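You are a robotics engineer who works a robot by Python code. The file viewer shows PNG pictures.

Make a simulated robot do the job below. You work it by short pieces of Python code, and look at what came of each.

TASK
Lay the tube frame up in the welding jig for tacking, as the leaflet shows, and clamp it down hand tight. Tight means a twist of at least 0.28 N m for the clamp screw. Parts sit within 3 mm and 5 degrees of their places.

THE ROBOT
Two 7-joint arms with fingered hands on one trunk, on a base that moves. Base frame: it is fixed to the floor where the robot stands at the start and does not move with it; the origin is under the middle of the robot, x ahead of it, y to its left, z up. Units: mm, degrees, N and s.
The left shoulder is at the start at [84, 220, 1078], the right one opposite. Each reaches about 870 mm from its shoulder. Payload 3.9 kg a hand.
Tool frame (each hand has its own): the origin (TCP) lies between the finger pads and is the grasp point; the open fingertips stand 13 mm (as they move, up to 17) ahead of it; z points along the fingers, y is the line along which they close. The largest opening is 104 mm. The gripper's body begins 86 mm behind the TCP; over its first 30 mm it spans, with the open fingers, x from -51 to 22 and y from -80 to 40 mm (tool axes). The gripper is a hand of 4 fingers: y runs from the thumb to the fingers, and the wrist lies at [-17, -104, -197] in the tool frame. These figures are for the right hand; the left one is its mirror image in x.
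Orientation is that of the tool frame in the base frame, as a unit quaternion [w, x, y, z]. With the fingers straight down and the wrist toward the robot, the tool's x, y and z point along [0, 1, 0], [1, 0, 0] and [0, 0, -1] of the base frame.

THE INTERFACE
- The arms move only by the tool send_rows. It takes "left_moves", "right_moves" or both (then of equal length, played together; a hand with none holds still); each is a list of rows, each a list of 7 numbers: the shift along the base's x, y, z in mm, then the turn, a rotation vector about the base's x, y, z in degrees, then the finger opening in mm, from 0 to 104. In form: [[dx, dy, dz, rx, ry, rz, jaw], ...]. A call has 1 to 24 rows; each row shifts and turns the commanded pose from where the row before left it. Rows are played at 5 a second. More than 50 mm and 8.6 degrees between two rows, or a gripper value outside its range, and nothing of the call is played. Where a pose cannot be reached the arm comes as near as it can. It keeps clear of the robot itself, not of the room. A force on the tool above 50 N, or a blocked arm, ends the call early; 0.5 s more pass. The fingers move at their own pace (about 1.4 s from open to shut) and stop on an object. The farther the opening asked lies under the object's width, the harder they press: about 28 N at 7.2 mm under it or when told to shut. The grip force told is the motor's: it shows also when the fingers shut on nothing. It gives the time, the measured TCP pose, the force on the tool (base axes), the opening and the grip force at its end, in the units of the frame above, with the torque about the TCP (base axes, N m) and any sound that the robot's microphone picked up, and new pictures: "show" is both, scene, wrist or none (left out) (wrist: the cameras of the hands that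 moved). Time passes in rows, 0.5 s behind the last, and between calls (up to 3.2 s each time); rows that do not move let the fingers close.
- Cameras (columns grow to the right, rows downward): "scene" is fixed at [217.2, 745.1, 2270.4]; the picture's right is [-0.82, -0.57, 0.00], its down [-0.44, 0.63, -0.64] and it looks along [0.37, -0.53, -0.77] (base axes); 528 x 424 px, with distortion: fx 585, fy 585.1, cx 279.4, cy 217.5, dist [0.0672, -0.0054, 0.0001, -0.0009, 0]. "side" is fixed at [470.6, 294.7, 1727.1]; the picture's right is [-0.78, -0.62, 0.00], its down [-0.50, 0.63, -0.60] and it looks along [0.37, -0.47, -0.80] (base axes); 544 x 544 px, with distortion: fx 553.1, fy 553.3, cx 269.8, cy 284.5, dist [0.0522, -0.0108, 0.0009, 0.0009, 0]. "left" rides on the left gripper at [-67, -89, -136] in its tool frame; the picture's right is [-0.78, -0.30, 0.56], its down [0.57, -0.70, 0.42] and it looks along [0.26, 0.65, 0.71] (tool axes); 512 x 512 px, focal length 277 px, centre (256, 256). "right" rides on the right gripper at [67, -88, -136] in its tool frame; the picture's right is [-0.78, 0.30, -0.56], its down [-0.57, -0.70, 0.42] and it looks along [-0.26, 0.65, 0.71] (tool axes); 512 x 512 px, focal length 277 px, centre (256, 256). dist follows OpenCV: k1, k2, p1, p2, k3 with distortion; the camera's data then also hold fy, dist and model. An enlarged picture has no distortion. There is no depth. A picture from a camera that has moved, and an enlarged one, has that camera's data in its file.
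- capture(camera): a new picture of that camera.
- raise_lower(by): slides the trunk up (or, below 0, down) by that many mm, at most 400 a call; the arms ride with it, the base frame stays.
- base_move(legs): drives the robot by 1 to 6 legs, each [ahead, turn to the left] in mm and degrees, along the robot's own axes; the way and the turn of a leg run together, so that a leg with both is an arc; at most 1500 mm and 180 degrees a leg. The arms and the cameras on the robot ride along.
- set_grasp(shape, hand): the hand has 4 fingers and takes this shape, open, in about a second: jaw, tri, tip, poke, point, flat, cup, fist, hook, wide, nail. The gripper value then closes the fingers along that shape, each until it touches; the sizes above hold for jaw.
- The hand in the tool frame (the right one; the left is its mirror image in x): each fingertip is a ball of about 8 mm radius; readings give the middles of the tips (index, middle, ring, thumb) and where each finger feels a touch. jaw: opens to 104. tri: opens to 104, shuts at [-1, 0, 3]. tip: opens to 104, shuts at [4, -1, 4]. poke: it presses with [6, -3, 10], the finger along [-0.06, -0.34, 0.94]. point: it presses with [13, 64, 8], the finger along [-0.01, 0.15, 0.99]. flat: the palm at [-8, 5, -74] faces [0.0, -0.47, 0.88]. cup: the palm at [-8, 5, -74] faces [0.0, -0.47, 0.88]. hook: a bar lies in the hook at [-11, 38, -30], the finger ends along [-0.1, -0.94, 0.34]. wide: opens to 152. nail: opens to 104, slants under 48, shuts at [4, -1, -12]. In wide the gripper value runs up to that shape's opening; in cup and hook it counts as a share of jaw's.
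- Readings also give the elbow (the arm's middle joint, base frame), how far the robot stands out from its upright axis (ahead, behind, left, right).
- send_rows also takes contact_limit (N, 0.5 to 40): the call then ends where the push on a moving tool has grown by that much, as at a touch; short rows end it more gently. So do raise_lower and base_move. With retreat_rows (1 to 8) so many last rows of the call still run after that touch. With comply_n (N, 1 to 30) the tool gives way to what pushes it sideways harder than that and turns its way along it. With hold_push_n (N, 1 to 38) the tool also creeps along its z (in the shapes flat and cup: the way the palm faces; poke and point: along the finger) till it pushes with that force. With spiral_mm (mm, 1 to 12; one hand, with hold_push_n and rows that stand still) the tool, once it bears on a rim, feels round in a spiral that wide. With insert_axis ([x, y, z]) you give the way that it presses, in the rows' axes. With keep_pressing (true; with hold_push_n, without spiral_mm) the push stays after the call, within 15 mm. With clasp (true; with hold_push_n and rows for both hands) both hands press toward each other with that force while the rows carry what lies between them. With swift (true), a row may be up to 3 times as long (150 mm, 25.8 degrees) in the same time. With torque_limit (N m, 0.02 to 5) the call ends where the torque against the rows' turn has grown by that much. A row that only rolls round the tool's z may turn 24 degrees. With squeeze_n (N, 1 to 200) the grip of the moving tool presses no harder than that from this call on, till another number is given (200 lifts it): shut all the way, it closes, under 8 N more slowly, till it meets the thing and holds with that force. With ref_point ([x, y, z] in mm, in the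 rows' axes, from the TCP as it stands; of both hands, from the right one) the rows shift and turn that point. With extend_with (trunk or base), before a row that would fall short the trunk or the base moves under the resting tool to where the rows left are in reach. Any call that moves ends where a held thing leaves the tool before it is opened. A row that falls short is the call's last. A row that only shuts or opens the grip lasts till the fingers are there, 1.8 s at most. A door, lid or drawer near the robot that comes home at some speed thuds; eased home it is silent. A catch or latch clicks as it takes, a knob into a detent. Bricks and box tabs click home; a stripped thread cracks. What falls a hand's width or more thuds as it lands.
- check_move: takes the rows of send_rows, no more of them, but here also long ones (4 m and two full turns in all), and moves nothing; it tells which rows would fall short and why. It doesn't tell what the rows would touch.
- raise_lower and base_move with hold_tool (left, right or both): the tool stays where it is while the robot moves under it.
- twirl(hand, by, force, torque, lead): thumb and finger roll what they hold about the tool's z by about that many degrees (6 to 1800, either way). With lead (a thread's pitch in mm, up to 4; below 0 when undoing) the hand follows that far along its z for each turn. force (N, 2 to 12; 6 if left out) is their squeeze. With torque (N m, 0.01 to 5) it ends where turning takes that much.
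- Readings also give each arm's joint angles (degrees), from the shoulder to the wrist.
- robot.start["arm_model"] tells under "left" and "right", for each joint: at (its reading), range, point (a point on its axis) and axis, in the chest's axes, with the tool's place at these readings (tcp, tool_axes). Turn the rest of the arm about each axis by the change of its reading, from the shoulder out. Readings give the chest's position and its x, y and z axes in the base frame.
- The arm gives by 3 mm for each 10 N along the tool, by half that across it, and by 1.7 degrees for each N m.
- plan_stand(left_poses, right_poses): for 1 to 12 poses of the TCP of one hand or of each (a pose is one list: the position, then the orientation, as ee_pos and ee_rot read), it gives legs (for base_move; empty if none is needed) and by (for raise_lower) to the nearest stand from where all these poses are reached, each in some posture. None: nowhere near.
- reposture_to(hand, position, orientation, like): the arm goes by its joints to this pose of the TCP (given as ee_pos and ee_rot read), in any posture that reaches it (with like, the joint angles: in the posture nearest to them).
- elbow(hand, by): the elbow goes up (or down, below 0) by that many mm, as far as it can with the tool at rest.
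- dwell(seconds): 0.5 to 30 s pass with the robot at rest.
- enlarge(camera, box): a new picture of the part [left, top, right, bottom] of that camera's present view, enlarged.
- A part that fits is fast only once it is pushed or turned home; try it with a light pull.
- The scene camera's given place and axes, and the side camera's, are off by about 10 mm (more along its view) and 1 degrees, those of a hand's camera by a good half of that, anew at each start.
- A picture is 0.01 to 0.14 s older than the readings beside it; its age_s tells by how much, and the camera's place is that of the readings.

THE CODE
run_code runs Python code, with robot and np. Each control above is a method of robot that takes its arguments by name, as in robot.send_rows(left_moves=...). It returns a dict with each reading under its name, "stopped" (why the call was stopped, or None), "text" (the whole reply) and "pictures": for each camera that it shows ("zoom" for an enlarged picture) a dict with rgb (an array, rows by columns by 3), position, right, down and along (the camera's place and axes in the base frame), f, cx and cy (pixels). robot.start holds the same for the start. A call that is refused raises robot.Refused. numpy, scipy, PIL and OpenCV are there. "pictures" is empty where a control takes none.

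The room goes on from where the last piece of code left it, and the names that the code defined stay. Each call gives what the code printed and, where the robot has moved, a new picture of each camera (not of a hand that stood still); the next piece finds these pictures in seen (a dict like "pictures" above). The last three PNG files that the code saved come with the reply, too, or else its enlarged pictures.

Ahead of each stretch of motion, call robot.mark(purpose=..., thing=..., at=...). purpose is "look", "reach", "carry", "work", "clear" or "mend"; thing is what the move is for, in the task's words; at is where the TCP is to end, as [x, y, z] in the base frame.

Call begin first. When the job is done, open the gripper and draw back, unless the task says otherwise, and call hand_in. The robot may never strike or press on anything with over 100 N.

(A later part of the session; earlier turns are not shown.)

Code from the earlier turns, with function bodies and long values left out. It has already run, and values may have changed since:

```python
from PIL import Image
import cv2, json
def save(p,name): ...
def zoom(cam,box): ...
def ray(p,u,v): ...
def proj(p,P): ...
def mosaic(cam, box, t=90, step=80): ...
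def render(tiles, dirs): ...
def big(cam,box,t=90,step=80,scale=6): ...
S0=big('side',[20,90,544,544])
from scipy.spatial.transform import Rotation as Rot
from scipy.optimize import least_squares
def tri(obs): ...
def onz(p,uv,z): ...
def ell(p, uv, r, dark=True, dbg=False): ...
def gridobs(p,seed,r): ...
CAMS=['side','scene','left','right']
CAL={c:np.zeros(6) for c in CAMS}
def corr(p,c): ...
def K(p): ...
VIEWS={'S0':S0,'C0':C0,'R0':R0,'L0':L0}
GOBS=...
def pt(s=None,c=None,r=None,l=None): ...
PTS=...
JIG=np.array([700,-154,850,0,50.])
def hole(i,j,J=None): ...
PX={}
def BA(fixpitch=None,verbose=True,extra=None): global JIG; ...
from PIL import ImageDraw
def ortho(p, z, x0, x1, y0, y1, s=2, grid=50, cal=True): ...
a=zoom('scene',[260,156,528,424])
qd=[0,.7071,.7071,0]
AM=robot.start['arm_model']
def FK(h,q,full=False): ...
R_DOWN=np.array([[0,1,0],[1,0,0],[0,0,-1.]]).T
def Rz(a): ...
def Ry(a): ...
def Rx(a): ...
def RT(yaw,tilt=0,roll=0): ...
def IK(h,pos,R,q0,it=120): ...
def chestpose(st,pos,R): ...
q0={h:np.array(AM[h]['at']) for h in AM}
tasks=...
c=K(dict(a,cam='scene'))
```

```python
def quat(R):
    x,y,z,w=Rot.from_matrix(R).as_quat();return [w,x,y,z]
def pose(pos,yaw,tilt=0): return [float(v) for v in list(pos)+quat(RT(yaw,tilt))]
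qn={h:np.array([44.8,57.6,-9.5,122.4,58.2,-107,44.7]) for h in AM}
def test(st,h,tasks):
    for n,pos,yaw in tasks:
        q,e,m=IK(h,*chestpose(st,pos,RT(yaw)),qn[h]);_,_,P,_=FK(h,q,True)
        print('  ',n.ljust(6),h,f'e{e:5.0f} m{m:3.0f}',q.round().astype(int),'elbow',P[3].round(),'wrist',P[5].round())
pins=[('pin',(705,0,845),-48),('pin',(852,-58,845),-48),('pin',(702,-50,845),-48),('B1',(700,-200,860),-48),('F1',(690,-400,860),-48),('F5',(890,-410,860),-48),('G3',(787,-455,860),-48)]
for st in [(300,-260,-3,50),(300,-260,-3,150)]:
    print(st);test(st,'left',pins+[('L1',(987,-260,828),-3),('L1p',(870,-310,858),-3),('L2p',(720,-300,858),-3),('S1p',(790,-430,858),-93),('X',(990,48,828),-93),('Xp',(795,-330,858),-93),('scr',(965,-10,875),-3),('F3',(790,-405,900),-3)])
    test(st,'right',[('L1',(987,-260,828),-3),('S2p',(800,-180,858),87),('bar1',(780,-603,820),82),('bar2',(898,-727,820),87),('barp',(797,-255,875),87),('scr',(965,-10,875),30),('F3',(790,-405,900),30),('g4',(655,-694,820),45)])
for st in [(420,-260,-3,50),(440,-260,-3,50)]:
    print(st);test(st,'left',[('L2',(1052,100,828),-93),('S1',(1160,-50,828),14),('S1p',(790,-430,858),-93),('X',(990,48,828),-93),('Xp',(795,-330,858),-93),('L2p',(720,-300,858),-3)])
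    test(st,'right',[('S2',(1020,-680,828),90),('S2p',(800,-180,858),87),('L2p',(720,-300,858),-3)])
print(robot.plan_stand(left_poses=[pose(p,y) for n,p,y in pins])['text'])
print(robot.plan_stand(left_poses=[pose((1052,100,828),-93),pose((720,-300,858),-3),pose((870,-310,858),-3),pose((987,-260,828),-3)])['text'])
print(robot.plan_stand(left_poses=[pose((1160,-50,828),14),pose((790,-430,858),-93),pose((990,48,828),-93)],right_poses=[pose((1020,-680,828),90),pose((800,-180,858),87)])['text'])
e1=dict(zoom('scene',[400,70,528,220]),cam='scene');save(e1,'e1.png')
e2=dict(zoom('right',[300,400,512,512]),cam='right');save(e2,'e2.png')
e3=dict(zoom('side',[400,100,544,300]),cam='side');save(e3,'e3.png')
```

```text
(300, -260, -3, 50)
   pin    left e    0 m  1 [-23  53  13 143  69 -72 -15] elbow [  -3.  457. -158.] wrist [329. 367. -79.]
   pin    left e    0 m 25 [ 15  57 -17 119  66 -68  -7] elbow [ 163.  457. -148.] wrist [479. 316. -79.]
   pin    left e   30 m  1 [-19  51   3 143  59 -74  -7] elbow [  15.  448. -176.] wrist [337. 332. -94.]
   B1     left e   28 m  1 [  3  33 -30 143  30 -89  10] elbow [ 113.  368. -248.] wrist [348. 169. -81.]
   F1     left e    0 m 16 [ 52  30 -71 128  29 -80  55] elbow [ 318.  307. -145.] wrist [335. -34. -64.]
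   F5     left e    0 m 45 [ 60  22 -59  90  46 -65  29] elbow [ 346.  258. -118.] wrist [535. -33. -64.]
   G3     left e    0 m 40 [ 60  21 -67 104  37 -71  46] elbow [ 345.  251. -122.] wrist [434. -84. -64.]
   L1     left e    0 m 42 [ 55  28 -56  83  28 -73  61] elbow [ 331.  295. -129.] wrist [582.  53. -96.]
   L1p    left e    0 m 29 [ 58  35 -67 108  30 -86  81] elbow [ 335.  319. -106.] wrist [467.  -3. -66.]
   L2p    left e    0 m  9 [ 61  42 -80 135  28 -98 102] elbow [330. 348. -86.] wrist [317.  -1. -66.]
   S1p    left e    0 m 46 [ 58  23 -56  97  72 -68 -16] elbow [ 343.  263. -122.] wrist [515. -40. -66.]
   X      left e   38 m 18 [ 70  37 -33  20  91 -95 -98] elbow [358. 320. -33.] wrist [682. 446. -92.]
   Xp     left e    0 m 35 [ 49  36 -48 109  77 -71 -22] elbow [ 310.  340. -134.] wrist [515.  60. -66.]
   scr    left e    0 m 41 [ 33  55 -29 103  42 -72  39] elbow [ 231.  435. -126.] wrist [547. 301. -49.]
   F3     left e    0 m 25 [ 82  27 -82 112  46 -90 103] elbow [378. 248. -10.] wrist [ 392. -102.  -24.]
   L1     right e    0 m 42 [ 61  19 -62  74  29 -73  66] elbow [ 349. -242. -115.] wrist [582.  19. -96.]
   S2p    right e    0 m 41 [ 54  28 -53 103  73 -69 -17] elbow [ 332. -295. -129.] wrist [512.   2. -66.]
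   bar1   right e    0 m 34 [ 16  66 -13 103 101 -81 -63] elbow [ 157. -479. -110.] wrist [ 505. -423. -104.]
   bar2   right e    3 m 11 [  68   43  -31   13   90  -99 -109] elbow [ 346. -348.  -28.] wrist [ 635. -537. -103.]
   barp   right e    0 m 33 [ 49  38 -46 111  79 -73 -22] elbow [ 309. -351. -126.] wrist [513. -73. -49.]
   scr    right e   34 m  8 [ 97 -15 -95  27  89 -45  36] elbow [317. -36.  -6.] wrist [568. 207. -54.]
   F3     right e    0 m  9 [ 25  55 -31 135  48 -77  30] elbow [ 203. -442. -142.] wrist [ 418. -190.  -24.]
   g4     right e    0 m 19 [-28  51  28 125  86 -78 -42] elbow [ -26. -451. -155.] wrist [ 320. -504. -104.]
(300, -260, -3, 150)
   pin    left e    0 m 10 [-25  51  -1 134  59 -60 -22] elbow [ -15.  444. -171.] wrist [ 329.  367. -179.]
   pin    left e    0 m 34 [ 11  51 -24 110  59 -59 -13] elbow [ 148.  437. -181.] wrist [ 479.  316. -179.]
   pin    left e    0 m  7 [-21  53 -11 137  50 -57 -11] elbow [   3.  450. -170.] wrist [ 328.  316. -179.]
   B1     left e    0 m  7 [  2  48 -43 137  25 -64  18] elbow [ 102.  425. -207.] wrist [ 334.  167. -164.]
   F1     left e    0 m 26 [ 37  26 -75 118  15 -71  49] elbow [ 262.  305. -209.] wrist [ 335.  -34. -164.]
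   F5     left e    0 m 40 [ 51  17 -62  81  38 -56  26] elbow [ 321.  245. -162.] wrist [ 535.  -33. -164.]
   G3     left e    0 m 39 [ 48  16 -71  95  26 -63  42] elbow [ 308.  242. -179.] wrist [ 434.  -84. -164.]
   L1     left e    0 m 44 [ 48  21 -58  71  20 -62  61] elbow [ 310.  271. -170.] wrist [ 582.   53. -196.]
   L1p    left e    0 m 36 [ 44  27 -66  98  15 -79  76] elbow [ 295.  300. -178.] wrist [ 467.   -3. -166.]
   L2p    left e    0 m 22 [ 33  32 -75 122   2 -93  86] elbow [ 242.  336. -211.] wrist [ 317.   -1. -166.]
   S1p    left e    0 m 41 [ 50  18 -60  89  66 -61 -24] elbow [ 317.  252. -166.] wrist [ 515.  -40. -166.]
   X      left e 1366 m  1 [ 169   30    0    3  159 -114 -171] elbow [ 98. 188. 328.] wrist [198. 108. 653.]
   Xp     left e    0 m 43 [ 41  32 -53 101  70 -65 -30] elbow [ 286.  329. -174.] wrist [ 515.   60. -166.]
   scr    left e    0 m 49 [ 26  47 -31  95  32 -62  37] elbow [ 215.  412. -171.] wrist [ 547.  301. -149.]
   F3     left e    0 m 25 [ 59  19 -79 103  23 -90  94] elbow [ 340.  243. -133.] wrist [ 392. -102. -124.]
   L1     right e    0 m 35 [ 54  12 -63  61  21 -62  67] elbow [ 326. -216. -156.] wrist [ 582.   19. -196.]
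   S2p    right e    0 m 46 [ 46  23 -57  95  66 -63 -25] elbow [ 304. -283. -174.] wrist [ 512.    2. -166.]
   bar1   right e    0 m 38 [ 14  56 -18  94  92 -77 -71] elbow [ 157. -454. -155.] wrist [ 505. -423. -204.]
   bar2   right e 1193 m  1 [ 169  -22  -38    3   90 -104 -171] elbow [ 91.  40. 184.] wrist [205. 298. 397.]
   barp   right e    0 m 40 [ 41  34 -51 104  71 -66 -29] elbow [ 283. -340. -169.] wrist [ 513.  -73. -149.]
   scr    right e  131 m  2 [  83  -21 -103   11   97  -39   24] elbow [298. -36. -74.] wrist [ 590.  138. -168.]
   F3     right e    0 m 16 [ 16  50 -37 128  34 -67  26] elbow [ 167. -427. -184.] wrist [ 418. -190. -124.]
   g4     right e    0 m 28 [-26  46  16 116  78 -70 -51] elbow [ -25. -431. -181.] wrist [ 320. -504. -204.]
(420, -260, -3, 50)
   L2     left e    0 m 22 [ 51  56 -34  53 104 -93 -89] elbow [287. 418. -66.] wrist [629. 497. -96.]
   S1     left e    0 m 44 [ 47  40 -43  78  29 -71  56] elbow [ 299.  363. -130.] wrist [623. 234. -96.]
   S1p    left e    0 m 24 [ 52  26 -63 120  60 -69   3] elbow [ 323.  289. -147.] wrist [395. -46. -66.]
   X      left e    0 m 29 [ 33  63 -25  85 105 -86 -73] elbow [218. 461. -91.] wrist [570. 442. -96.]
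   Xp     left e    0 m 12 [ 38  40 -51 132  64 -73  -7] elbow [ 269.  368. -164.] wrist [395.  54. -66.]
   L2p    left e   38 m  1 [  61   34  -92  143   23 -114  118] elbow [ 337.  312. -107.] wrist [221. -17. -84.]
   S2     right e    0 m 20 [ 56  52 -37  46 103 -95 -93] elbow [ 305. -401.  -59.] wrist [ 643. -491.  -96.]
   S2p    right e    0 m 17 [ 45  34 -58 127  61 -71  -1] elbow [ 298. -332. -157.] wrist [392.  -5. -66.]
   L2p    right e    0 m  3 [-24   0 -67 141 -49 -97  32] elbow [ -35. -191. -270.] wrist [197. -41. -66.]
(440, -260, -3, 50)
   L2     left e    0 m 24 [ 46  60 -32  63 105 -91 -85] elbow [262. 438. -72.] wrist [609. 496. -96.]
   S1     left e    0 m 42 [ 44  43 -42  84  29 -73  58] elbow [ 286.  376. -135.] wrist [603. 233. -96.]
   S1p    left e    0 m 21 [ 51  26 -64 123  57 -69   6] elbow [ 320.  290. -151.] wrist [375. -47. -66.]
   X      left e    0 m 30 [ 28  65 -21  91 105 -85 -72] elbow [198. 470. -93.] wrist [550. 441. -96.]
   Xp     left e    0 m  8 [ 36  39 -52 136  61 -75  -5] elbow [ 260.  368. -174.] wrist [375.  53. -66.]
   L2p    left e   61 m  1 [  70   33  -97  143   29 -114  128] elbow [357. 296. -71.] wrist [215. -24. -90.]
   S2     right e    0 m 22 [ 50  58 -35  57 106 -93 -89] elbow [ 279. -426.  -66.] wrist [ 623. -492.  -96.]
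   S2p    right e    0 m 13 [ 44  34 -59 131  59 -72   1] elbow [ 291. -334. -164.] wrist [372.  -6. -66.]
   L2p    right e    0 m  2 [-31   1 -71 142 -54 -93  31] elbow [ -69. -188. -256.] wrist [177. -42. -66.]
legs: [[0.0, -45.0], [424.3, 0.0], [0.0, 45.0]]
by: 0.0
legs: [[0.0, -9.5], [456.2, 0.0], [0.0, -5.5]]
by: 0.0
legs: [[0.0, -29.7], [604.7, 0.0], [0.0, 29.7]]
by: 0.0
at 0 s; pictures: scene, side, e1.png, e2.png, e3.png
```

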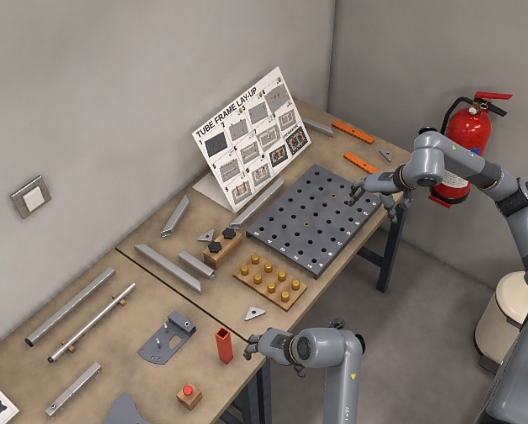

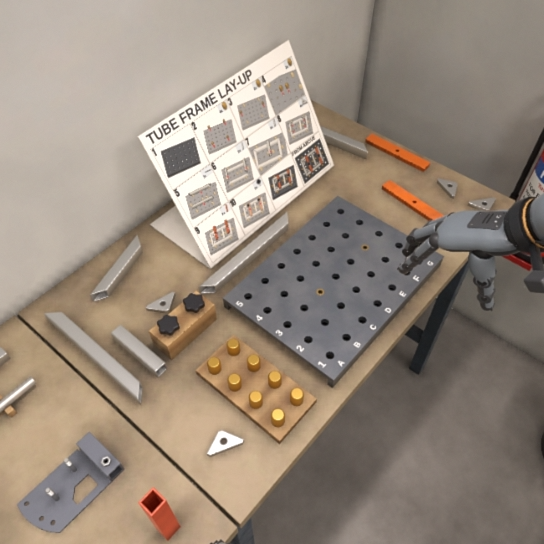

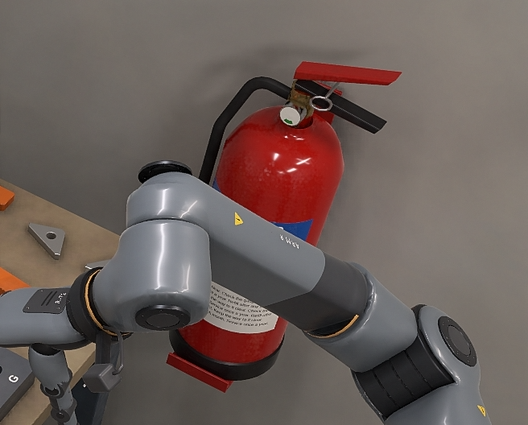

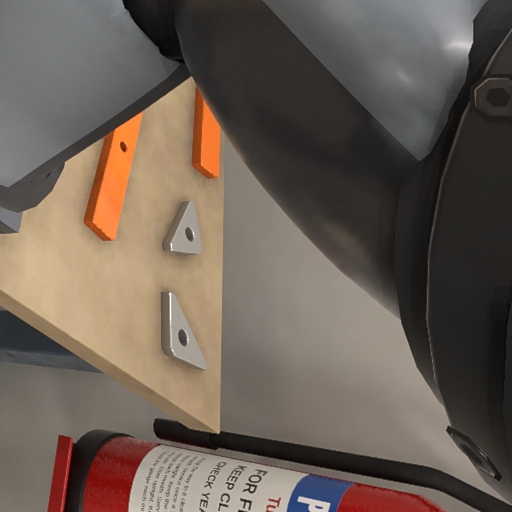

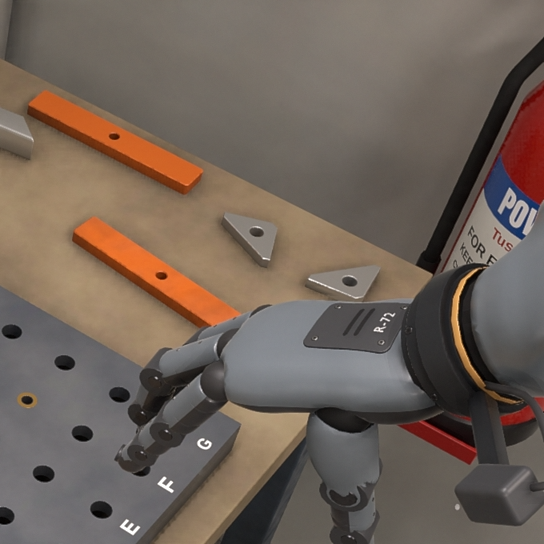

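```python
print(tri([(K(e1),(168,356)),(K(e2),(58,436))]))
print(tri([(K(e1),(227,387)),(K(e3),(472,463))]))
for z in (500,550,600,650): print(z,onz(K(e1),(226,345),z).round())
for z in (900,1000,1050,1100,1150): print(z,onz(K(e1),(303,100),z).round(),onz(K(e1),(400,76),z).round())
for yaw in (-45,-20,0,20,45):
    print(yaw)
    for st in [(260,-260,-3,100),(300,-260,-3,150)]:
        test(st,'left',[('pin',(705,0,845),yaw),('pin',(702,-50,845),yaw),('B1',(700,-200,860),yaw),('F1',(690,-400,860),yaw),('F5',(890,-410,860),yaw)])
```

```text
(array([ 605.09440139, -888.5219738 ,  502.41581772]), [5.5573794501955245, 5.557379450195419])
(array([ 507.59551649, -842.32528436,  547.07800338]), [3.2050514974568336, 3.2050514974569895])
500 [ 550. -963.  500.]
550 [ 541. -914.  550.]
600 [ 531. -866.  600.]
650 [ 522. -818.  650.]
900 [  565. -1018.   900.] [  481. -1132.   900.]
1000 [ 540. -889. 1000.] [ 462. -995. 1000.]
1050 [ 527. -824. 1050.] [ 452. -926. 1050.]
1100 [ 514. -760. 1100.] [ 442. -857. 1100.]
1150 [ 501. -695. 1150.] [ 433. -789. 1150.]
-45
   pin    left e    0 m 11 [-16  52   1 133  61 -66 -15] elbow [  26.  452. -174.] wrist [ 364.  365. -129.]
   pin    left e    0 m  8 [-12  54  -8 136  54 -64  -5] elbow [  44.  455. -173.] wrist [ 364.  315. -129.]
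   B1     left e    0 m  7 [ 11  48 -39 137  32 -71  21] elbow [ 147.  423. -197.] wrist [ 370.  165. -114.]
   F1     left e    0 m 26 [ 46  28 -71 118  24 -74  51] elbow [ 299.  303. -172.] wrist [ 370.  -35. -114.]
   F5     left e    0 m 39 [ 58  16 -59  76  43 -59  25] elbow [ 341.  231. -132.] wrist [ 571.  -34. -114.]
   pin    left e    0 m 10 [-26  51  -2 134  56 -58 -18] elbow [ -18.  443. -170.] wrist [ 324.  363. -179.]
   pin    left e    0 m  7 [-22  53 -12 137  46 -56  -7] elbow [   0.  449. -170.] wrist [ 324.  313. -179.]
   B1     left e    0 m  7 [  2  48 -44 137  21 -64  21] elbow [ 101.  424. -208.] wrist [ 330.  163. -164.]
   F1     left e    0 m 27 [ 37  26 -75 117  13 -72  52] elbow [ 264.  303. -208.] wrist [ 330.  -37. -164.]
   F5     left e    0 m 40 [ 51  17 -63  81  35 -57  30] elbow [ 320.  244. -163.] wrist [ 531.  -37. -164.]
-20
   pin    left e    0 m  6 [-20  53  -5 138  36 -63  19] elbow [   9.  451. -171.] wrist [ 336.  329. -129.]
   pin    left e    0 m  4 [-14  53 -16 140  28 -66  28] elbow [  34.  450. -178.] wrist [ 335.  279. -129.]
   B1     left e    0 m  6 [ 14  46 -48 138  12 -81  51] elbow [ 157.  412. -204.] wrist [ 341.  129. -114.]
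   F1     left e    0 m 28 [ 54  24 -79 116  19 -87  83] elbow [ 325.  277. -148.] wrist [ 342.  -71. -114.]
   F5     left e    0 m 38 [ 61  15 -66  77  30 -67  58] elbow [ 345.  219. -125.] wrist [ 542.  -70. -114.]
   pin    left e    0 m  6 [-30  51  -9 138  28 -54  18] elbow [ -36.  438. -167.] wrist [ 296.  327. -179.]
   pin    left e    0 m  5 [-24  53 -21 139  17 -56  30] elbow [ -11.  445. -171.] wrist [ 295.  277. -179.]
   B1     left e    0 m  7 [  4  45 -53 137   0 -75  51] elbow [ 106.  410. -220.] wrist [ 301.  127. -164.]
   F1     left e    0 m 27 [ 42  21 -82 114   6 -88  80] elbow [ 280.  273. -203.] wrist [ 302.  -73. -164.]
   F5     left e    0 m 37 [ 53  14 -68  81  21 -67  62] elbow [ 322.  227. -162.] wrist [ 502.  -72. -164.]
0
   pin    left e    0 m  5 [-18  53 -13 139  18 -70  45] elbow [  16.  449. -175.] wrist [ 326.  294. -129.]
   pin    left e    0 m  4 [-11  52 -24 140  11 -75  52] elbow [  45.  442. -189.] wrist [ 325.  244. -129.]
   B1     left e    0 m  8 [ 22  45 -57 136   6 -94  75] elbow [ 191.  402. -197.] wrist [ 331.   94. -114.]
   F1     left e    0 m 18 [ 66  21 -87 113  29 -97 109] elbow [ 355.  243. -102.] wrist [ 332. -106. -114.]
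   F5     left e    0 m 34 [ 65  11 -70  72  28 -77  80] elbow [ 350.  194. -112.] wrist [ 532. -106. -114.]
   pin    left e    0 m  6 [-28  52 -17 138   7 -60  48] elbow [ -29.  440. -168.] wrist [ 286.  292. -179.]
   pin    left e    0 m  5 [-21  52 -29 139   0 -66  56] elbow [   0.  441. -180.] wrist [ 285.  242. -179.]
   B1     left e    0 m 10 [  8  41 -60 134  -9 -89  72] elbow [ 127.  390. -231.] wrist [ 291.   92. -164.]
   F1     left e    0 m 15 [  50   16  -87  111   13 -100  105] elbow [ 309.  240. -178.] wrist [ 292. -108. -164.]
   F5     left e    0 m 33 [ 58  10 -73  76  21 -78  84] elbow [ 332.  203. -147.] wrist [ 492. -108. -164.]
20
   pin    left e    0 m  5 [-12  53 -22 139   7 -83  69] elbow [  41.  448. -182.] wrist [ 328.  257. -129.]
   pin    left e    0 m  5 [ -4  50 -33 139   2 -90  74] elbow [  75.  436. -198.] wrist [ 328.  207. -129.]
   B1     left e    0 m  9 [  38   47  -71  134   15 -106  106] elbow [ 254.  395. -154.] wrist [ 334.   58. -114.]
   F1     left e    0 m 15 [  82   16  -94  109   49 -100  136] elbow [376. 197. -32.] wrist [ 334. -143. -114.]
   F5     left e    0 m 28 [ 71   5 -75  63  33 -86  98] elbow [353. 157. -93.] wrist [ 534. -142. -114.]
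   pin    left e    0 m  7 [-23  51 -25 137  -4 -75  71] elbow [  -8.  437. -182.] wrist [ 288.  255. -179.]
   pin    left e    0 m  7 [-15  48 -36 137  -9 -82  75] elbow [  21.  425. -203.] wrist [ 288.  205. -179.]
   B1     left e    0 m 11 [  12   34  -63  129  -12 -104   89] elbow [ 147.  359. -246.] wrist [ 294.   55. -164.]
   F1     left e    0 m  8 [  65   11  -93  107   33 -107  133] elbow [ 346.  199. -123.] wrist [ 294. -145. -164.]
   F5     left e    0 m 27 [ 63   4 -76  68  26 -87 103] elbow [ 337.  166. -130.] wrist [ 494. -144. -164.]
45
   pin    left e    0 m  7 [   2   58  -35  137    9 -101  100] elbow [ 102.  460. -165.] wrist [ 348.  216. -129.]
   pin    left e    0 m  7 [  14   57  -48  137   11 -107  109] elbow [ 150.  451. -163.] wrist [ 348.  166. -129.]
   B1     left e    0 m 11 [  77   48  -97  132   51 -104  152] elbow [347. 352. -10.] wrist [ 354.   16. -114.]
   F1     left e    0 m 12 [  98    8 -100  100   77  -96  160] elbow [369. 135.  35.] wrist [ 354. -184. -114.]
   F5     left e    0 m 16 [ 80  -7 -81  42  48 -92 117] elbow [338.  89. -62.] wrist [ 555. -183. -114.]
   pin    left e    0 m 10 [-13  47 -34 134  -8 -96  93] elbow [  33.  423. -208.] wrist [ 308.  214. -179.]
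   pin    left e    0 m 11 [  -7   41  -42  133  -13 -102   94] elbow [  57.  397. -233.] wrist [ 308.  164. -179.]
   B1     left e    0 m  4 [  59   43  -94  131   36 -111  151] elbow [321. 358. -96.] wrist [ 314.   14. -164.]
   F1     left e    0 m  8 [  85    5  -99   99   66 -103  164] elbow [365. 139. -37.] wrist [ 314. -186. -164.]
   F5     left e    0 m 17 [ 72  -6 -81  51  40 -95 123] elbow [ 333.  108. -100.] wrist [ 515. -185. -164.]
at 0 s; pictures: none, as the robot has not moved
```

```python
ST=dict(robot.start)
LOG=[]
def upd(r):
    global ST
    for k,v in r.items():
        if k!='pictures': ST[k]=v
    LOG.append({k:v for k,v in r.items() if k!='pictures'})
    return r
def P_(h): return np.array(ST[h+'_ee_pos'],float)
def R_(h):
    w,x,y,z=ST[h+'_ee_rot'];return Rot.from_quat([x,y,z,w]).as_matrix()
def ypr(R): return Rot.from_matrix(R@R_DOWN.T).as_euler('ZYX',degrees=True)
def show(h,r=None):
    print(f"t={ST['time_s']} {h} pos",P_(h),'ypr',ypr(R_(h)).round(2),'F',ST[h+'_ft_force'],'T',ST[h+'_wrist_torque'],'gap',ST[h+'_finger_gap'],'grip',ST[h+'_grasp_force'],'stop',ST['stopped'])
    if r is not None:
        known=('time_s','left_','right_','trunk','robot x','stands','chest')
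        for l in r['text'].split('\n'):
            if not l.startswith(known) or (l.startswith(h) and ('touch' in l or 'tips' in l or 'joint' in l or 'mean' in l)): print('   ',l)
robot.mark(purpose='reach',thing='stop pins in their rack',at=[852,-58,900])
r=upd(robot.raise_lower(by=100))
r=upd(robot.base_move(legs=[[0,-44],[360,0],[0,41]]))
print(r['text'])
```

```text
time_s: 8.4
left_ee_pos: [820.7, -25.6, 1151.6]
left_ee_rot: [0.0, 0.729, 0.685, 0.0]
left_ft_force: [0.5, -0.4, -0.6]
left_wrist_torque: [-0.01, -0.03, 0.02]
left_finger_gap: 103.7
left_grasp_force: 0.0
left_shape: jaw
left_fingertips: [[-12.5, 59.2, 2.7], [11.2, 60.6, 4.2], [35.0, 60.3, 0.3], [0.0, -59.8, 1.4]]
left_joint angles: [44.7, 57.5, -9.4, 122.4, 58.1, -107.0, 44.6]
left_elbow: [539.5, 178.9, 1097.9]
right_ee_pos: [806.9, -485.8, 1211.7]
right_ee_rot: [0.0, 0.728, 0.686, -0.001]
right_ft_force: [-0.7, 0.1, 0.4]
right_wrist_torque: [0.01, 0.0, -0.01]
right_finger_gap: 103.5
right_grasp_force: 0.1
right_shape: jaw
right_fingertips: [[12.3, 58.8, 2.7], [-10.7, 59.3, 3.9], [-34.7, 59.6, 0.7], [-0.1, -59.6, 0.9]]
right_joint angles: [71.9, 70.4, -28.1, 94.6, -106.8, 97.2, -146.5]
right_elbow: [497.0, -699.3, 1221.2]
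trunk travel left (down, up): [-626.0, 314.0]
robot x, y, heading: [252.7, -240.8, -3.7]
stands out: [646.0, 238.0, 518.0, 518.0]
chest position: [252.7, -242.6, 1172.5]
chest axes: [[0.9982, -0.0605, -0.0002], [0.0605, 0.9982, -0.0004], [0.0002, 0.0004, 1.0]]
at 8 s; pictures: scene, right, left, side
```

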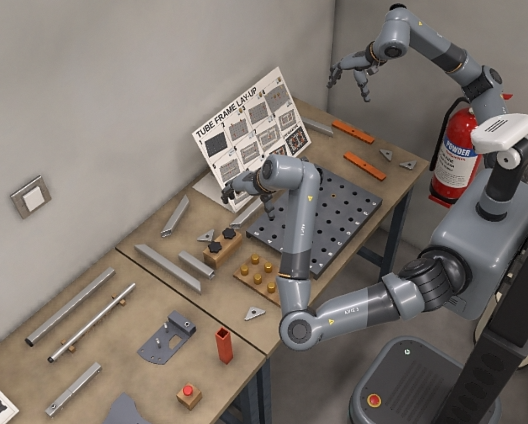

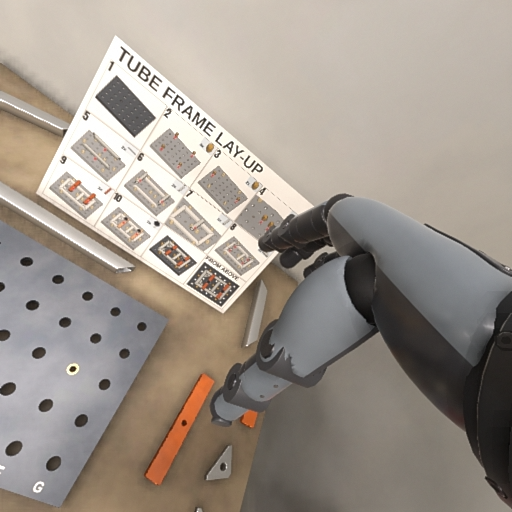

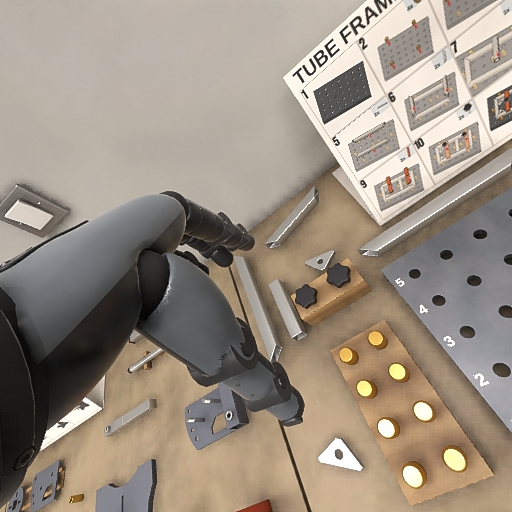

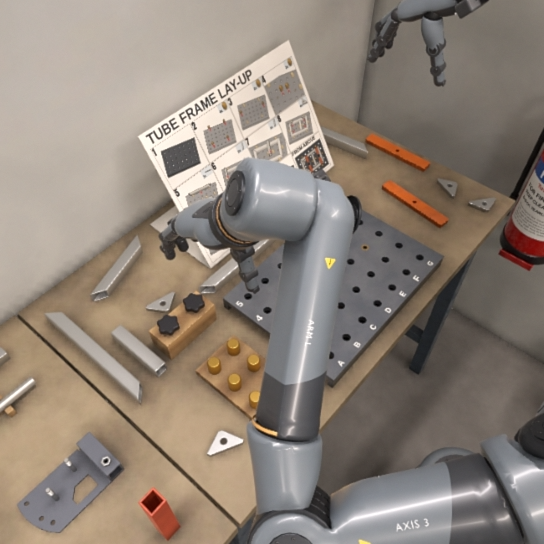

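```python
from scipy.ndimage import map_coordinates, gaussian_filter
def look(cam,box=None,t=171,scale=3):
    if box is None: box=[0,0,512,512]
    q=big(cam,box,t=t,step=t-14,scale=scale);q['cam']=cam
    if cam in('left','right'):
        q['tcp']=P_(cam);q['Rt']=R_(cam)
    return q
def gray(p):
    if 'g' not in p: p['g']=gaussian_filter(cv2.cvtColor(p['rgb'],cv2.COLOR_RGB2GRAY).astype(np.float32),.6)
    return p['g']
def samp(p,q,X,g=None):
    uv=proj(q,X);g=gray(p) if g is None else g
    return map_coordinates(g,[uv[...,1],uv[...,0]],order=1,mode='constant',cval=np.nan)
def circ(p,c,r,sign=1,search=6,q=None,minfrac=.6,g=None):
    # circle of radius r in the plane z=c[2]; sign=1: darker inside
    q=K(p) if q is None else q
    c=np.array(c,float);th=np.linspace(0,2*np.pi,72,endpoint=False);U=np.stack([np.cos(th),np.sin(th),0*th],1)
    if search:
        o=np.arange(-search,search+.1,.5);G=np.stack(np.meshgrid(o,o),-1).reshape(-1,2);G=np.c_[G,np.zeros(len(G))]
        d=sign*(samp(p,q,c+G[:,None]+U*(r+.8),g)-samp(p,q,c+G[:,None]+U*(r-.8),g))
        sc=np.nan_to_num(np.clip(d,-25,25)).mean(1)
        if sc.max()<5: return None
        c=c+G[sc.argmax()]
    for it in range(2):
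        rs=r+np.arange(-1.5,1.51,.1)
        I=samp(p,q,c+U[:,None]*rs[None,:,None],g)
        D=np.nan_to_num(sign*np.gradient(gaussian_filter(I,(0,1.5)),axis=1),nan=-1)
        k=D.argmax(1);ok=(D.max(1)>.5)&(k>1)&(k<len(rs)-2)
        if ok.mean()<minfrac: return None
        Dw=np.clip(D-.6*D.max(1,keepdims=True),0,None)*(np.abs(np.arange(len(rs))[None]-k[:,None])<6);rr=(Dw*rs).sum(1)/np.maximum(Dw.sum(1),1e-9)
        E=(c+U*rr[:,None])[ok,:2]
        s=least_squares(lambda x:np.linalg.norm(E-x[:2],axis=1)-x[2],[c[0],c[1],r],loss='cauchy',f_scale=.12)
        c=np.array([s.x[0],s.x[1],c[2]])
    inl=(np.abs(s.fun)<.25).sum()/len(th)
    if inl<minfrac: return None
    return c,s.x[2],inl
FILLED=set()
def findgrid(p,search=6,minfrac=.7):
    q=K(p);o={};res={}
    for i in range(7):
        for j in range(5):
            if (i,j) in [(2,2),(5,2)] or (i,j) in FILLED: continue
            c=hole(i,j)
            if (c-q['position'])@q['along']<20: continue
            e=circ(p,c,8,1,search,q,minfrac)
            if e and abs(e[1]-8)<.5:
                o[(i,j)]=proj(q,e[0]);res[(i,j)]=np.r_[(e[0]-c)[:2],e[1]]
    return o,res
def addview(name,p):
    o,res=findgrid(p);VIEWS[name]=p;GOBS[name]=o
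    a=np.array(list(res.values()));print(name,len(o),'offset mean',a.mean(0).round(2),'sd',a.std(0).round(2))
R1=look('right',[0,0,330,512],t=128,scale=4);L1=look('left',[230,130,512,512],t=128,scale=4)
for n in('S0','C0','R0'): addview(n,VIEWS[n])
addview('R1',R1);addview('L1',L1)
save(R1,'R1.png');save(L1,'L1.png')
```

```text
S0 31 offset mean [ 0.05 -0.07  7.89] sd [0.06 0.03 0.02]
C0 32 offset mean [ 0.03 -0.05  7.88] sd [0.03 0.03 0.01]
R0 22 offset mean [ 0.15 -0.06  7.81] sd [0.12 0.03 0.03]
R1 16 offset mean [-4.6  -2.59  7.94] sd [0.08 0.05 0.03]
L1 7 offset mean [-0.35 -3.69  7.95] sd [0.17 0.1  0.03]
at 8 s; pictures: L1.png
```

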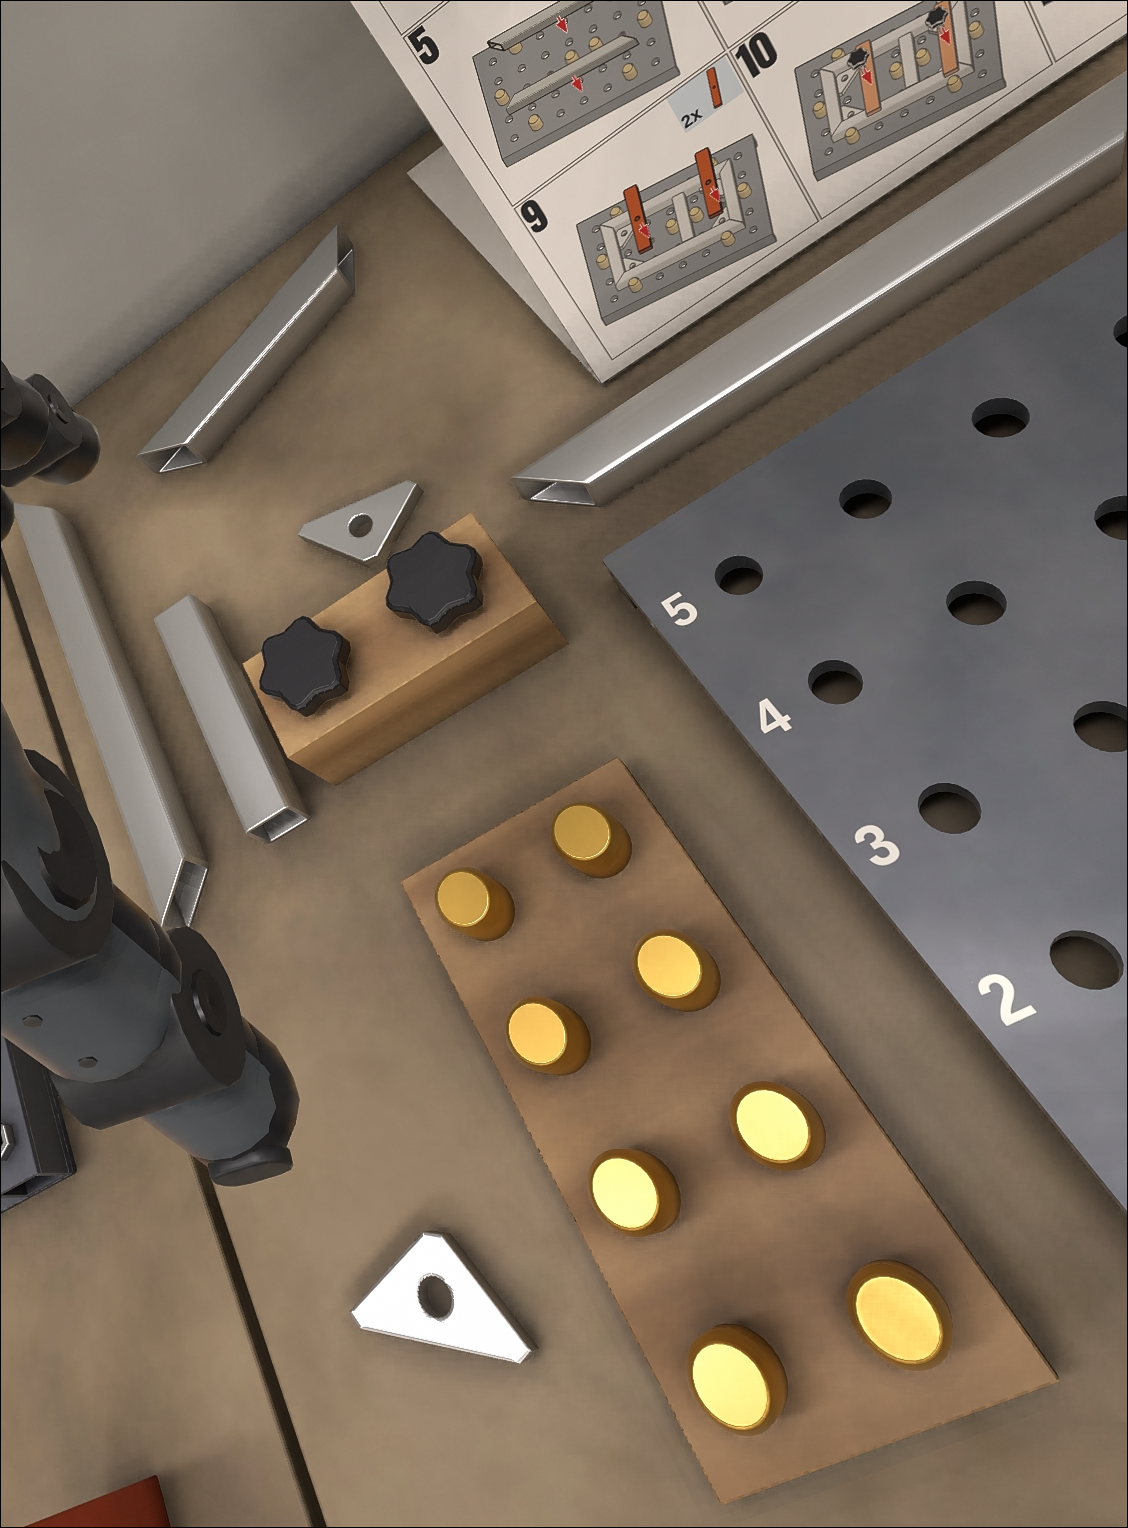

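```python
import inspect
PINZ=852.1
def BA(fixpitch=50,verbose=True,extra=None):
    global JIG
    names=list(PTS)
    hv=[v for v in VIEWS if VIEWS[v]['cam'] in('left','right')]
    x0=[CAL[c] for c in CAMS]+[JIG]+[PX[n] if n in PX else tri([(K(VIEWS[v]),uv) for v,uv in PTS[n].items()])[0] for n in names]+[VIEWS[v].get('own',np.zeros(6)) for v in hv]
    x0=np.concatenate(x0)
    def f(x,det=False):
        cal={c:x[6*i:6*i+6] for i,c in enumerate(CAMS)};J=x[24:29];P=x[29:29+3*len(names)].reshape(-1,3)
        own=dict(zip(hv,x[29+3*len(names):].reshape(-1,6)))
        V={v:corr(p,cal[p['cam']]+own.get(v,0)) for v,p in VIEWS.items()}
        r=[];D={}
        for v,o in GOBS.items():
            if not o: continue
            e=proj(V[v],np.array([hole(*k,J) for k in o]))-np.array(list(o.values()))
            r.append(e.ravel()/0.5);D[v]=np.sqrt((e**2).mean())
        for n,X in zip(names,P):
            for v,uv in PTS[n].items():
                e=proj(V[v],X)-uv;r.append(e/(0.6 if n[0]=='p' else 1.5));D[n+v]=np.linalg.norm(e)
        pins=[X[2] for n,X in zip(names,P) if n[0]=='p' and len(n)==3]
        r.append((np.array(pins)-np.mean(pins))/.1)
        gs=[X[2] for n,X in zip(names,P) if n in('g1','g2','g3','g4')]
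        r.append((np.array(gs)-np.mean(gs))/.3)
        for c in CAMS:
            s=np.array([.6,.6,.6,6,6,12]) if c in('side','scene') else np.array([.35,.35,.35,3.5,3.5,3.5])
            r.append(cal[c]/s)
        for v in hv: r.append(own[v]/np.array([.1,.1,.1,1,1,1]))
        r.append([(J[4]-fixpitch)/.005])
        if extra: r.append(extra(cal,J,dict(zip(names,P))))
        if det: return cal,J,P,own,D
        return np.concatenate(r)
    s=least_squares(f,x0,loss='soft_l1',f_scale=3,x_scale='jac',max_nfev=30)
    cal,J,P,own,D=f(s.x,True)
    for c in CAMS: CAL[c]=cal[c].copy()
    for v in hv: VIEWS[v]['own']=own[v].copy()
    JIG=J.copy();PX.update(zip(names,P))
    cov=np.linalg.pinv(s.jac.T@s.jac);sd=np.sqrt(np.diag(cov))
    if verbose:
        print('cost',round(s.cost,1),'JIG',JIG.round(2),'sd',sd[24:29].round(2))
        for i,c in enumerate(CAMS):print(c,CAL[c].round(2),sd[6*i:6*i+6].round(2))
        print({k:round(float(v),1) for k,v in D.items() if v>2 or k in VIEWS})
        for v in hv: print(v,own[v].round(2))
PINS=['p00','p01','p02','p03','p10','p11','p12','p13']
def addpins(v,names=PINS,search=6):
    p=VIEWS[v];q=K(p);g=gaussian_filter(p['rgb'][...,1].astype(np.float32),.6);out=[]
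    for n in names:
        e=circ(p,PX[n],9.6,-1,search,q,.5,g)
        if e: PTS[n][v]=proj(q,e[0]);out.append((n,(e[0]-PX[n])[:2].round(1).tolist(),round(e[1],2),round(e[2],2)))
        else: PTS[n].pop(v,None)
    print(v,out)
for v in('S0','C0','R0','L0','L1'): addpins(v,search=6 if v=='L1' else 1)
PTS['g1']['L1']=np.array([435.5,1297]);PTS['g2']['L1']=np.array([360,525.]);PTS['jA5']['L1']=np.array([603,561.]);PTS['lfB']['L1']=np.array([408,174.])
BA()
for n,X in PX.items():print(n,X.round(1))
Image.fromarray(R1['rgb']).save('R1b.png')
```

```text
S0 [('p00', [0.2, -0.5], np.float64(9.63), np.float64(0.89)), ('p01', [0.4, -0.3], np.float64(9.61), np.float64(1.0)), ('p02', [0.8, -0.2], np.float64(9.65), np.float64(1.0)), ('p03', [0.9, -0.1], np.float64(9.69), np.float64(1.0)), ('p10', [0.2, -0.4], np.float64(9.65), np.float64(0.89)), ('p11', [0.5, -0.3], np.float64(9.64), np.float64(1.0)), ('p12', [0.7, -0.5], np.float64(9.66), np.float64(1.0)), ('p13', [1.1, -0.3], np.float64(9.69), np.float64(1.0))]
C0 [('p00', [0.2, -0.3], np.float64(9.69), np.float64(1.0)), ('p01', [0.3, -0.1], np.float64(9.68), np.float64(1.0)), ('p02', [0.5, -0.1], np.float64(9.71), np.float64(1.0)), ('p03', [0.6, -0.1], np.float64(9.75), np.float64(0.97)), ('p10', [0.2, -0.2], np.float64(9.69), np.float64(0.93)), ('p11', [0.4, -0.1], np.float64(9.69), np.float64(0.97)), ('p12', [0.4, -0.3], np.float64(9.69), np.float64(1.0)), ('p13', [0.7, -0.3], np.float64(9.71), np.float64(0.97))]
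R0 [('p00', [0.7, -0.2], np.float64(9.73), np.float64(0.94)), ('p01', [0.8, -0.1], np.float64(9.74), np.float64(0.9)), ('p02', [1.2, -0.1], np.float64(9.71), np.float64(0.96)), ('p03', [1.3, 0.0], np.float64(9.76), np.float64(0.79)), ('p10', [0.6, -0.1], np.float64(9.72), np.float64(0.96)), ('p11', [0.9, -0.2], np.float64(9.76), np.float64(0.92)), ('p12', [1.0, -0.4], np.float64(9.74), np.float64(0.94)), ('p13', [1.3, -0.3], np.float64(9.72), np.float64(0.85))]
L0 [('p00', [0.0, 0.4], np.float64(9.8), np.float64(0.85)), ('p01', [0.3, 0.4], np.float64(9.77), np.float64(0.93)), ('p02', [0.6, 0.3], np.float64(9.74), np.float64(0.74)), ('p03', [1.1, 0.1], np.float64(9.92), np.float64(0.51)), ('p10', [0.1, 0.4], np.float64(9.81), np.float64(0.79)), ('p11', [0.3, 0.3], np.float64(9.81), np.float64(0.82)), ('p12', [0.5, -0.0], np.float64(9.78), np.float64(0.6))]
L1 [('p00', [0.9, -4.3], np.float64(9.32), np.float64(0.94)), ('p01', [0.8, -4.3], np.float64(9.33), np.float64(0.93)), ('p02', [0.8, -4.4], np.float64(9.41), np.float64(0.89)), ('p03', [0.5, -4.4], np.float64(9.54), np.float64(0.99)), ('p10', [0.8, -4.0], np.float64(9.33), np.float64(0.96)), ('p11', [0.8, -4.1], np.float64(9.34), np.float64(0.97)), ('p12', [0.6, -4.4], np.float64(9.43), np.float64(0.94)), ('p13', [0.6, -4.3], np.float64(9.52), np.float64(1.0))]
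cost 22.3 JIG [ 700.28 -151.88  842.05   -3.32   50.  ] sd [2.34 2.44 2.45 0.14 0.  ]
side [-0.01 -0.09  0.84 -7.52  2.44  5.39] [0.04 0.09 0.11 2.39 2.34 2.59]
scene [-0.27  0.44  0.63  0.11  1.42  6.42] [0.05 0.1  0.11 3.06 2.62 2.72]
left [-0.12  0.26  0.    3.95 -2.34 -2.13] [0.11 0.13 0.12 2.49 2.31 2.41]
right [-0.27 -0.09  0.15 -2.25 -1.22 -2.84] [0.12 0.11 0.12 2.29 2.43 2.53]
{'S0': 0.1, 'C0': 0.1, 'R0': 0.1, 'L0': 0.2, 'R1': 0.1, 'L1': 0.1, 'rkS0': 2.3, 'rkL0': 2.3}
R0 [-0.1  -0.03 -0.02  0.02  0.83 -0.53]
L0 [ 0.04  0.08 -0.04  0.9  -0.69  0.42]
R1 [ 0.07  0.03  0.04 -0.2  -0.95  0.29]
L1 [-0.06 -0.06  0.04 -0.57  0.49 -0.59]
p00 [703.9  -1.8 851.4]
p01 [753.9  -4.7 851.4]
p02 [803.8  -7.6 851.4]
p03 [853.7 -10.5 851.5]
p10 [701.  -51.7 851.4]
p11 [751.  -54.6 851.4]
p12 [800.9 -57.5 851.4]
p13 [850.8 -60.4 851.4]
g1 [755.9  79.6 820.2]
g2 [1033.9  -59.4  820.3]
g3 [ 737.9 -701.5  820.3]
g4 [ 650.1 -695.2  820.3]
b1 [ 775.5 -604.3  822.9]
b2 [ 891.9 -727.6  827.7]
nut [875.4 223.6 846.1]
lfTL [1169.6 -195.8 1075. ]
lfB [1211.1 -198.3  811.9]
rk [680.1  24.  825.6]
blk [985.   16.5 861.2]
jA1 [ 672.  -115.2  835.5]
jA5 [ 935.7 -130.4  841.3]
at 8 s; pictures: none, as the robot has not moved
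```

```python
from scipy.spatial.transform import Slerp
JAW={'left':104.,'right':104.}
def mkrows(p0,R0_,j0,wps,v=45,acc=14,blend=25,vend=None,w=7.5):
    # wps: (pos,R,jaw); None keeps the last. Smooth path through the corners.
    P=[np.array(p0,float)];Rs=[R0_];J=[j0]
    for wp in wps:
        wp=list(wp)+[None]*(3-len(wp))
        P.append(P[-1] if wp[0] is None else np.array(wp[0],float));Rs.append(Rs[-1] if wp[1] is None else wp[1]);J.append(J[-1] if wp[2] is None else wp[2])
    P=np.array(P);rot=Rot.from_matrix(np.array(Rs))
    L=np.array([max(np.linalg.norm(P[i+1]-P[i]),np.degrees((rot[i+1]*rot[i].inv()).magnitude())*v/w,1e-3) for i in range(len(P)-1)])
    S=np.r_[0,np.cumsum(L)];sl=Slerp(S,rot)
    def at(s):
        return np.array([np.interp(s,S,P[:,k]) for k in range(3)])
    def pos(s):
        for i in range(1,len(P)-1):
            b=min(blend,L[i-1]*.5,L[i]*.5)
            if abs(s-S[i])<b:
                t=(s-S[i]+b)/(2*b);return (1-t)**2*at(S[i]-b)+2*t*(1-t)*P[i]+t*t*at(S[i]+b)
        return at(s)
    T=S[-1];n=1
    ae=acc if vend is None else vend
    while True:
        st=np.array([min(v,acc*(k+.7),ae*(n-1-k+.6)) for k in range(n)])
        if st.sum()>=T:break
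        n+=1
    ss=np.minimum(np.cumsum(st*T/st.sum()),T)
    rows=[];pp=P[0];rr=rot[0]
    for s in ss:
        p=pos(s);r=sl(s)
        rows.append([float(x) for x in list(p-pp)+list(np.degrees((r*rr.inv()).as_rotvec()))+[np.interp(s,S,J)]]);pp=p;rr=r
    return rows,P[-1],Rs[-1],J[-1]
CMD={h:[P_(h),R_(h)] for h in('left','right')}
def send(h,rows,**kw):
    r=None
    for i in range(0,len(rows),24):
        part=rows[i:i+24]
        r=upd(robot.send_rows(**{h+'_moves':part},**kw))
        JAW[h]=part[-1][6]
        if r['stopped']:
            CMD[h]=[P_(h),R_(h)];break
        for x in part:
            CMD[h]=[CMD[h][0]+np.array(x[:3]),Rot.from_rotvec(np.radians(x[3:6])).as_matrix()@CMD[h][1]]
    return r
def plan(h,wps,**kw): return mkrows(CMD[h][0],CMD[h][1],JAW[h],wps,**kw)[0]
def go(h,wps,v=45,acc=14,blend=25,vend=None,check=True,quiet=False,**kw):
    rows=plan(h,wps,v=v,acc=acc,blend=blend,vend=vend)
    if check:
        c=robot.check_move(**{h+'_moves':rows[:24]})
        if 'short' in c['text'] and not c['text'].startswith(('no','No')): print('CHECK',c['text']);raise RuntimeError('unreachable')
    r=send(h,rows,**kw)
    if not quiet: show(h,r)
    return r
rows=plan('left',[(PX['p13']+[0,0,50],RT(-48.3),48)])
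print(np.round(rows,1));print(robot.check_move(left_moves=rows))
```

```text
[[  1.1  -1.2  -9.    0.    0.   -1.6 102. ]
 [  2.6  -3.  -21.8   0.    0.   -3.9  97.1]
 [  4.2  -4.8 -34.6   0.    0.   -6.2  89.4]
 [  4.9  -5.7 -41.1   0.    0.   -7.4  80.2]
 [  4.9  -5.7 -41.1   0.    0.   -7.4  71. ]
 [  4.9  -5.7 -41.1   0.    0.   -7.4  61.8]
 [  4.   -4.6 -33.3   0.    0.   -6.   54.3]
 [  2.5  -2.8 -20.5   0.    0.   -3.7  49.7]
 [  0.9  -1.1  -7.7   0.    0.   -1.4  48. ]]
{'stopped': None, 'text': 'every row is in reach\nleft fingertips at the last pose, as now bent (base frame): [[879.0, -113.0, 896.0], [897.0, -98.0, 895.0], [915.0, -82.0, 899.0], [809.0, -16.0, 898.0]]', 'every row is in reach': '', 'left fingertips at the last pose, as now bent (base frame)': [[879.0, -113.0, 896.0], [897.0, -98.0, 895.0], [915.0, -82.0, 899.0], [809.0, -16.0, 898.0]], 'pictures': {}}
at 8 s; pictures: scene, side
```

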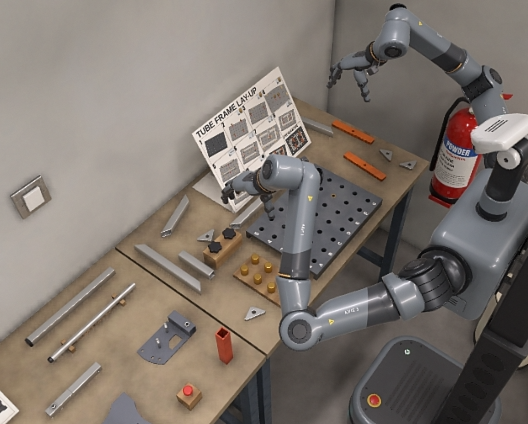

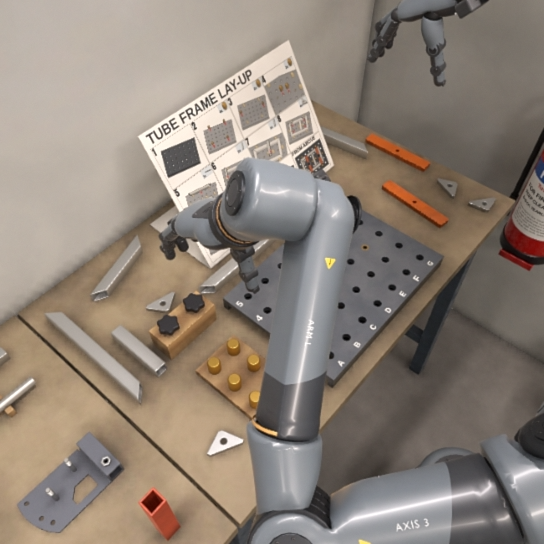

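```python
def go(h,wps,v=45,acc=14,blend=25,vend=None,check=True,quiet=False,**kw):
    rows=plan(h,wps,v=v,acc=acc,blend=blend,vend=vend)
    if check:
        c=robot.check_move(**{h+'_moves':rows[:24]})
        if not c['text'].startswith('every row is in reach'): print('CHECK',c['text']);raise RuntimeError('unreachable')
    r=send(h,rows,**kw)
    if not quiet: show(h,r)
    return r
robot.mark(purpose='reach',thing='stop pin 1',at=[851,-60,843])
r=upd(robot.set_grasp(shape='tri',hand='left'));show('left',r)
r=go('left',[(PX['p13']+[0,0,40],RT(-48.3),46)])
print(CMD['left'][0])
L2=look('left',t=138,scale=3);save(L2,'L2.png');addview('L2',L2);addpins('L2')
```

```text
t=9.3 left pos [ 820.5  -25.8 1151.7] ypr [-3.56  0.    0.  ] F [0.3, 0.1, -0.4] T [-0.01, -0.01, 0.03] gap 103.8 grip 0.1 stop None
    left_fingertips: [[-12.5, 59.2, 2.7], [11.2, 60.6, 4.2], [29.6, -7.4, -50.8], [0.0, -59.8, 1.4]]
    left_joint angles: [44.7, 57.5, -9.4, 122.4, 58.1, -107.0, 44.6]
t=11.6 left pos [847.8 -61.9 889.8] ypr [-48.42   0.15  -0.07] F [0.1, 0.6, 0.7] T [0.01, -0.03, 0.02] gap 46.2 grip 0.0 stop None
    left_fingertips: [[-10.3, 31.0, 4.2], [11.3, 29.4, 3.6], [30.0, -6.5, -53.5], [0.8, -31.4, 3.1]]
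    left_joint angles: [24.5, 53.0, -23.0, 109.3, 65.3, -67.7, -7.7]
    left joints allow a turn about the tool's z of: [170.0, -100.0]
[850.76585645 -60.3910554  891.44356935]
L2 22 offset mean [-1.44 -2.89  7.89] sd [0.09 0.14 0.03]
L2 [('p01', [-1.5, -3.4], np.float64(9.32), np.float64(0.83)), ('p02', [-1.5, -3.3], np.float64(9.48), np.float64(0.83)), ('p03', [-1.9, -3.2], np.float64(9.82), np.float64(0.67)), ('p11', [-1.5, -3.3], np.float64(9.36), np.float64(0.99)), ('p12', [-1.5, -3.3], np.float64(9.46), np.float64(0.85)), ('p13', [-1.7, -3.2], np.float64(9.82), np.float64(0.76))]
at 12 s; pictures: scene, left, side, L2.png
```

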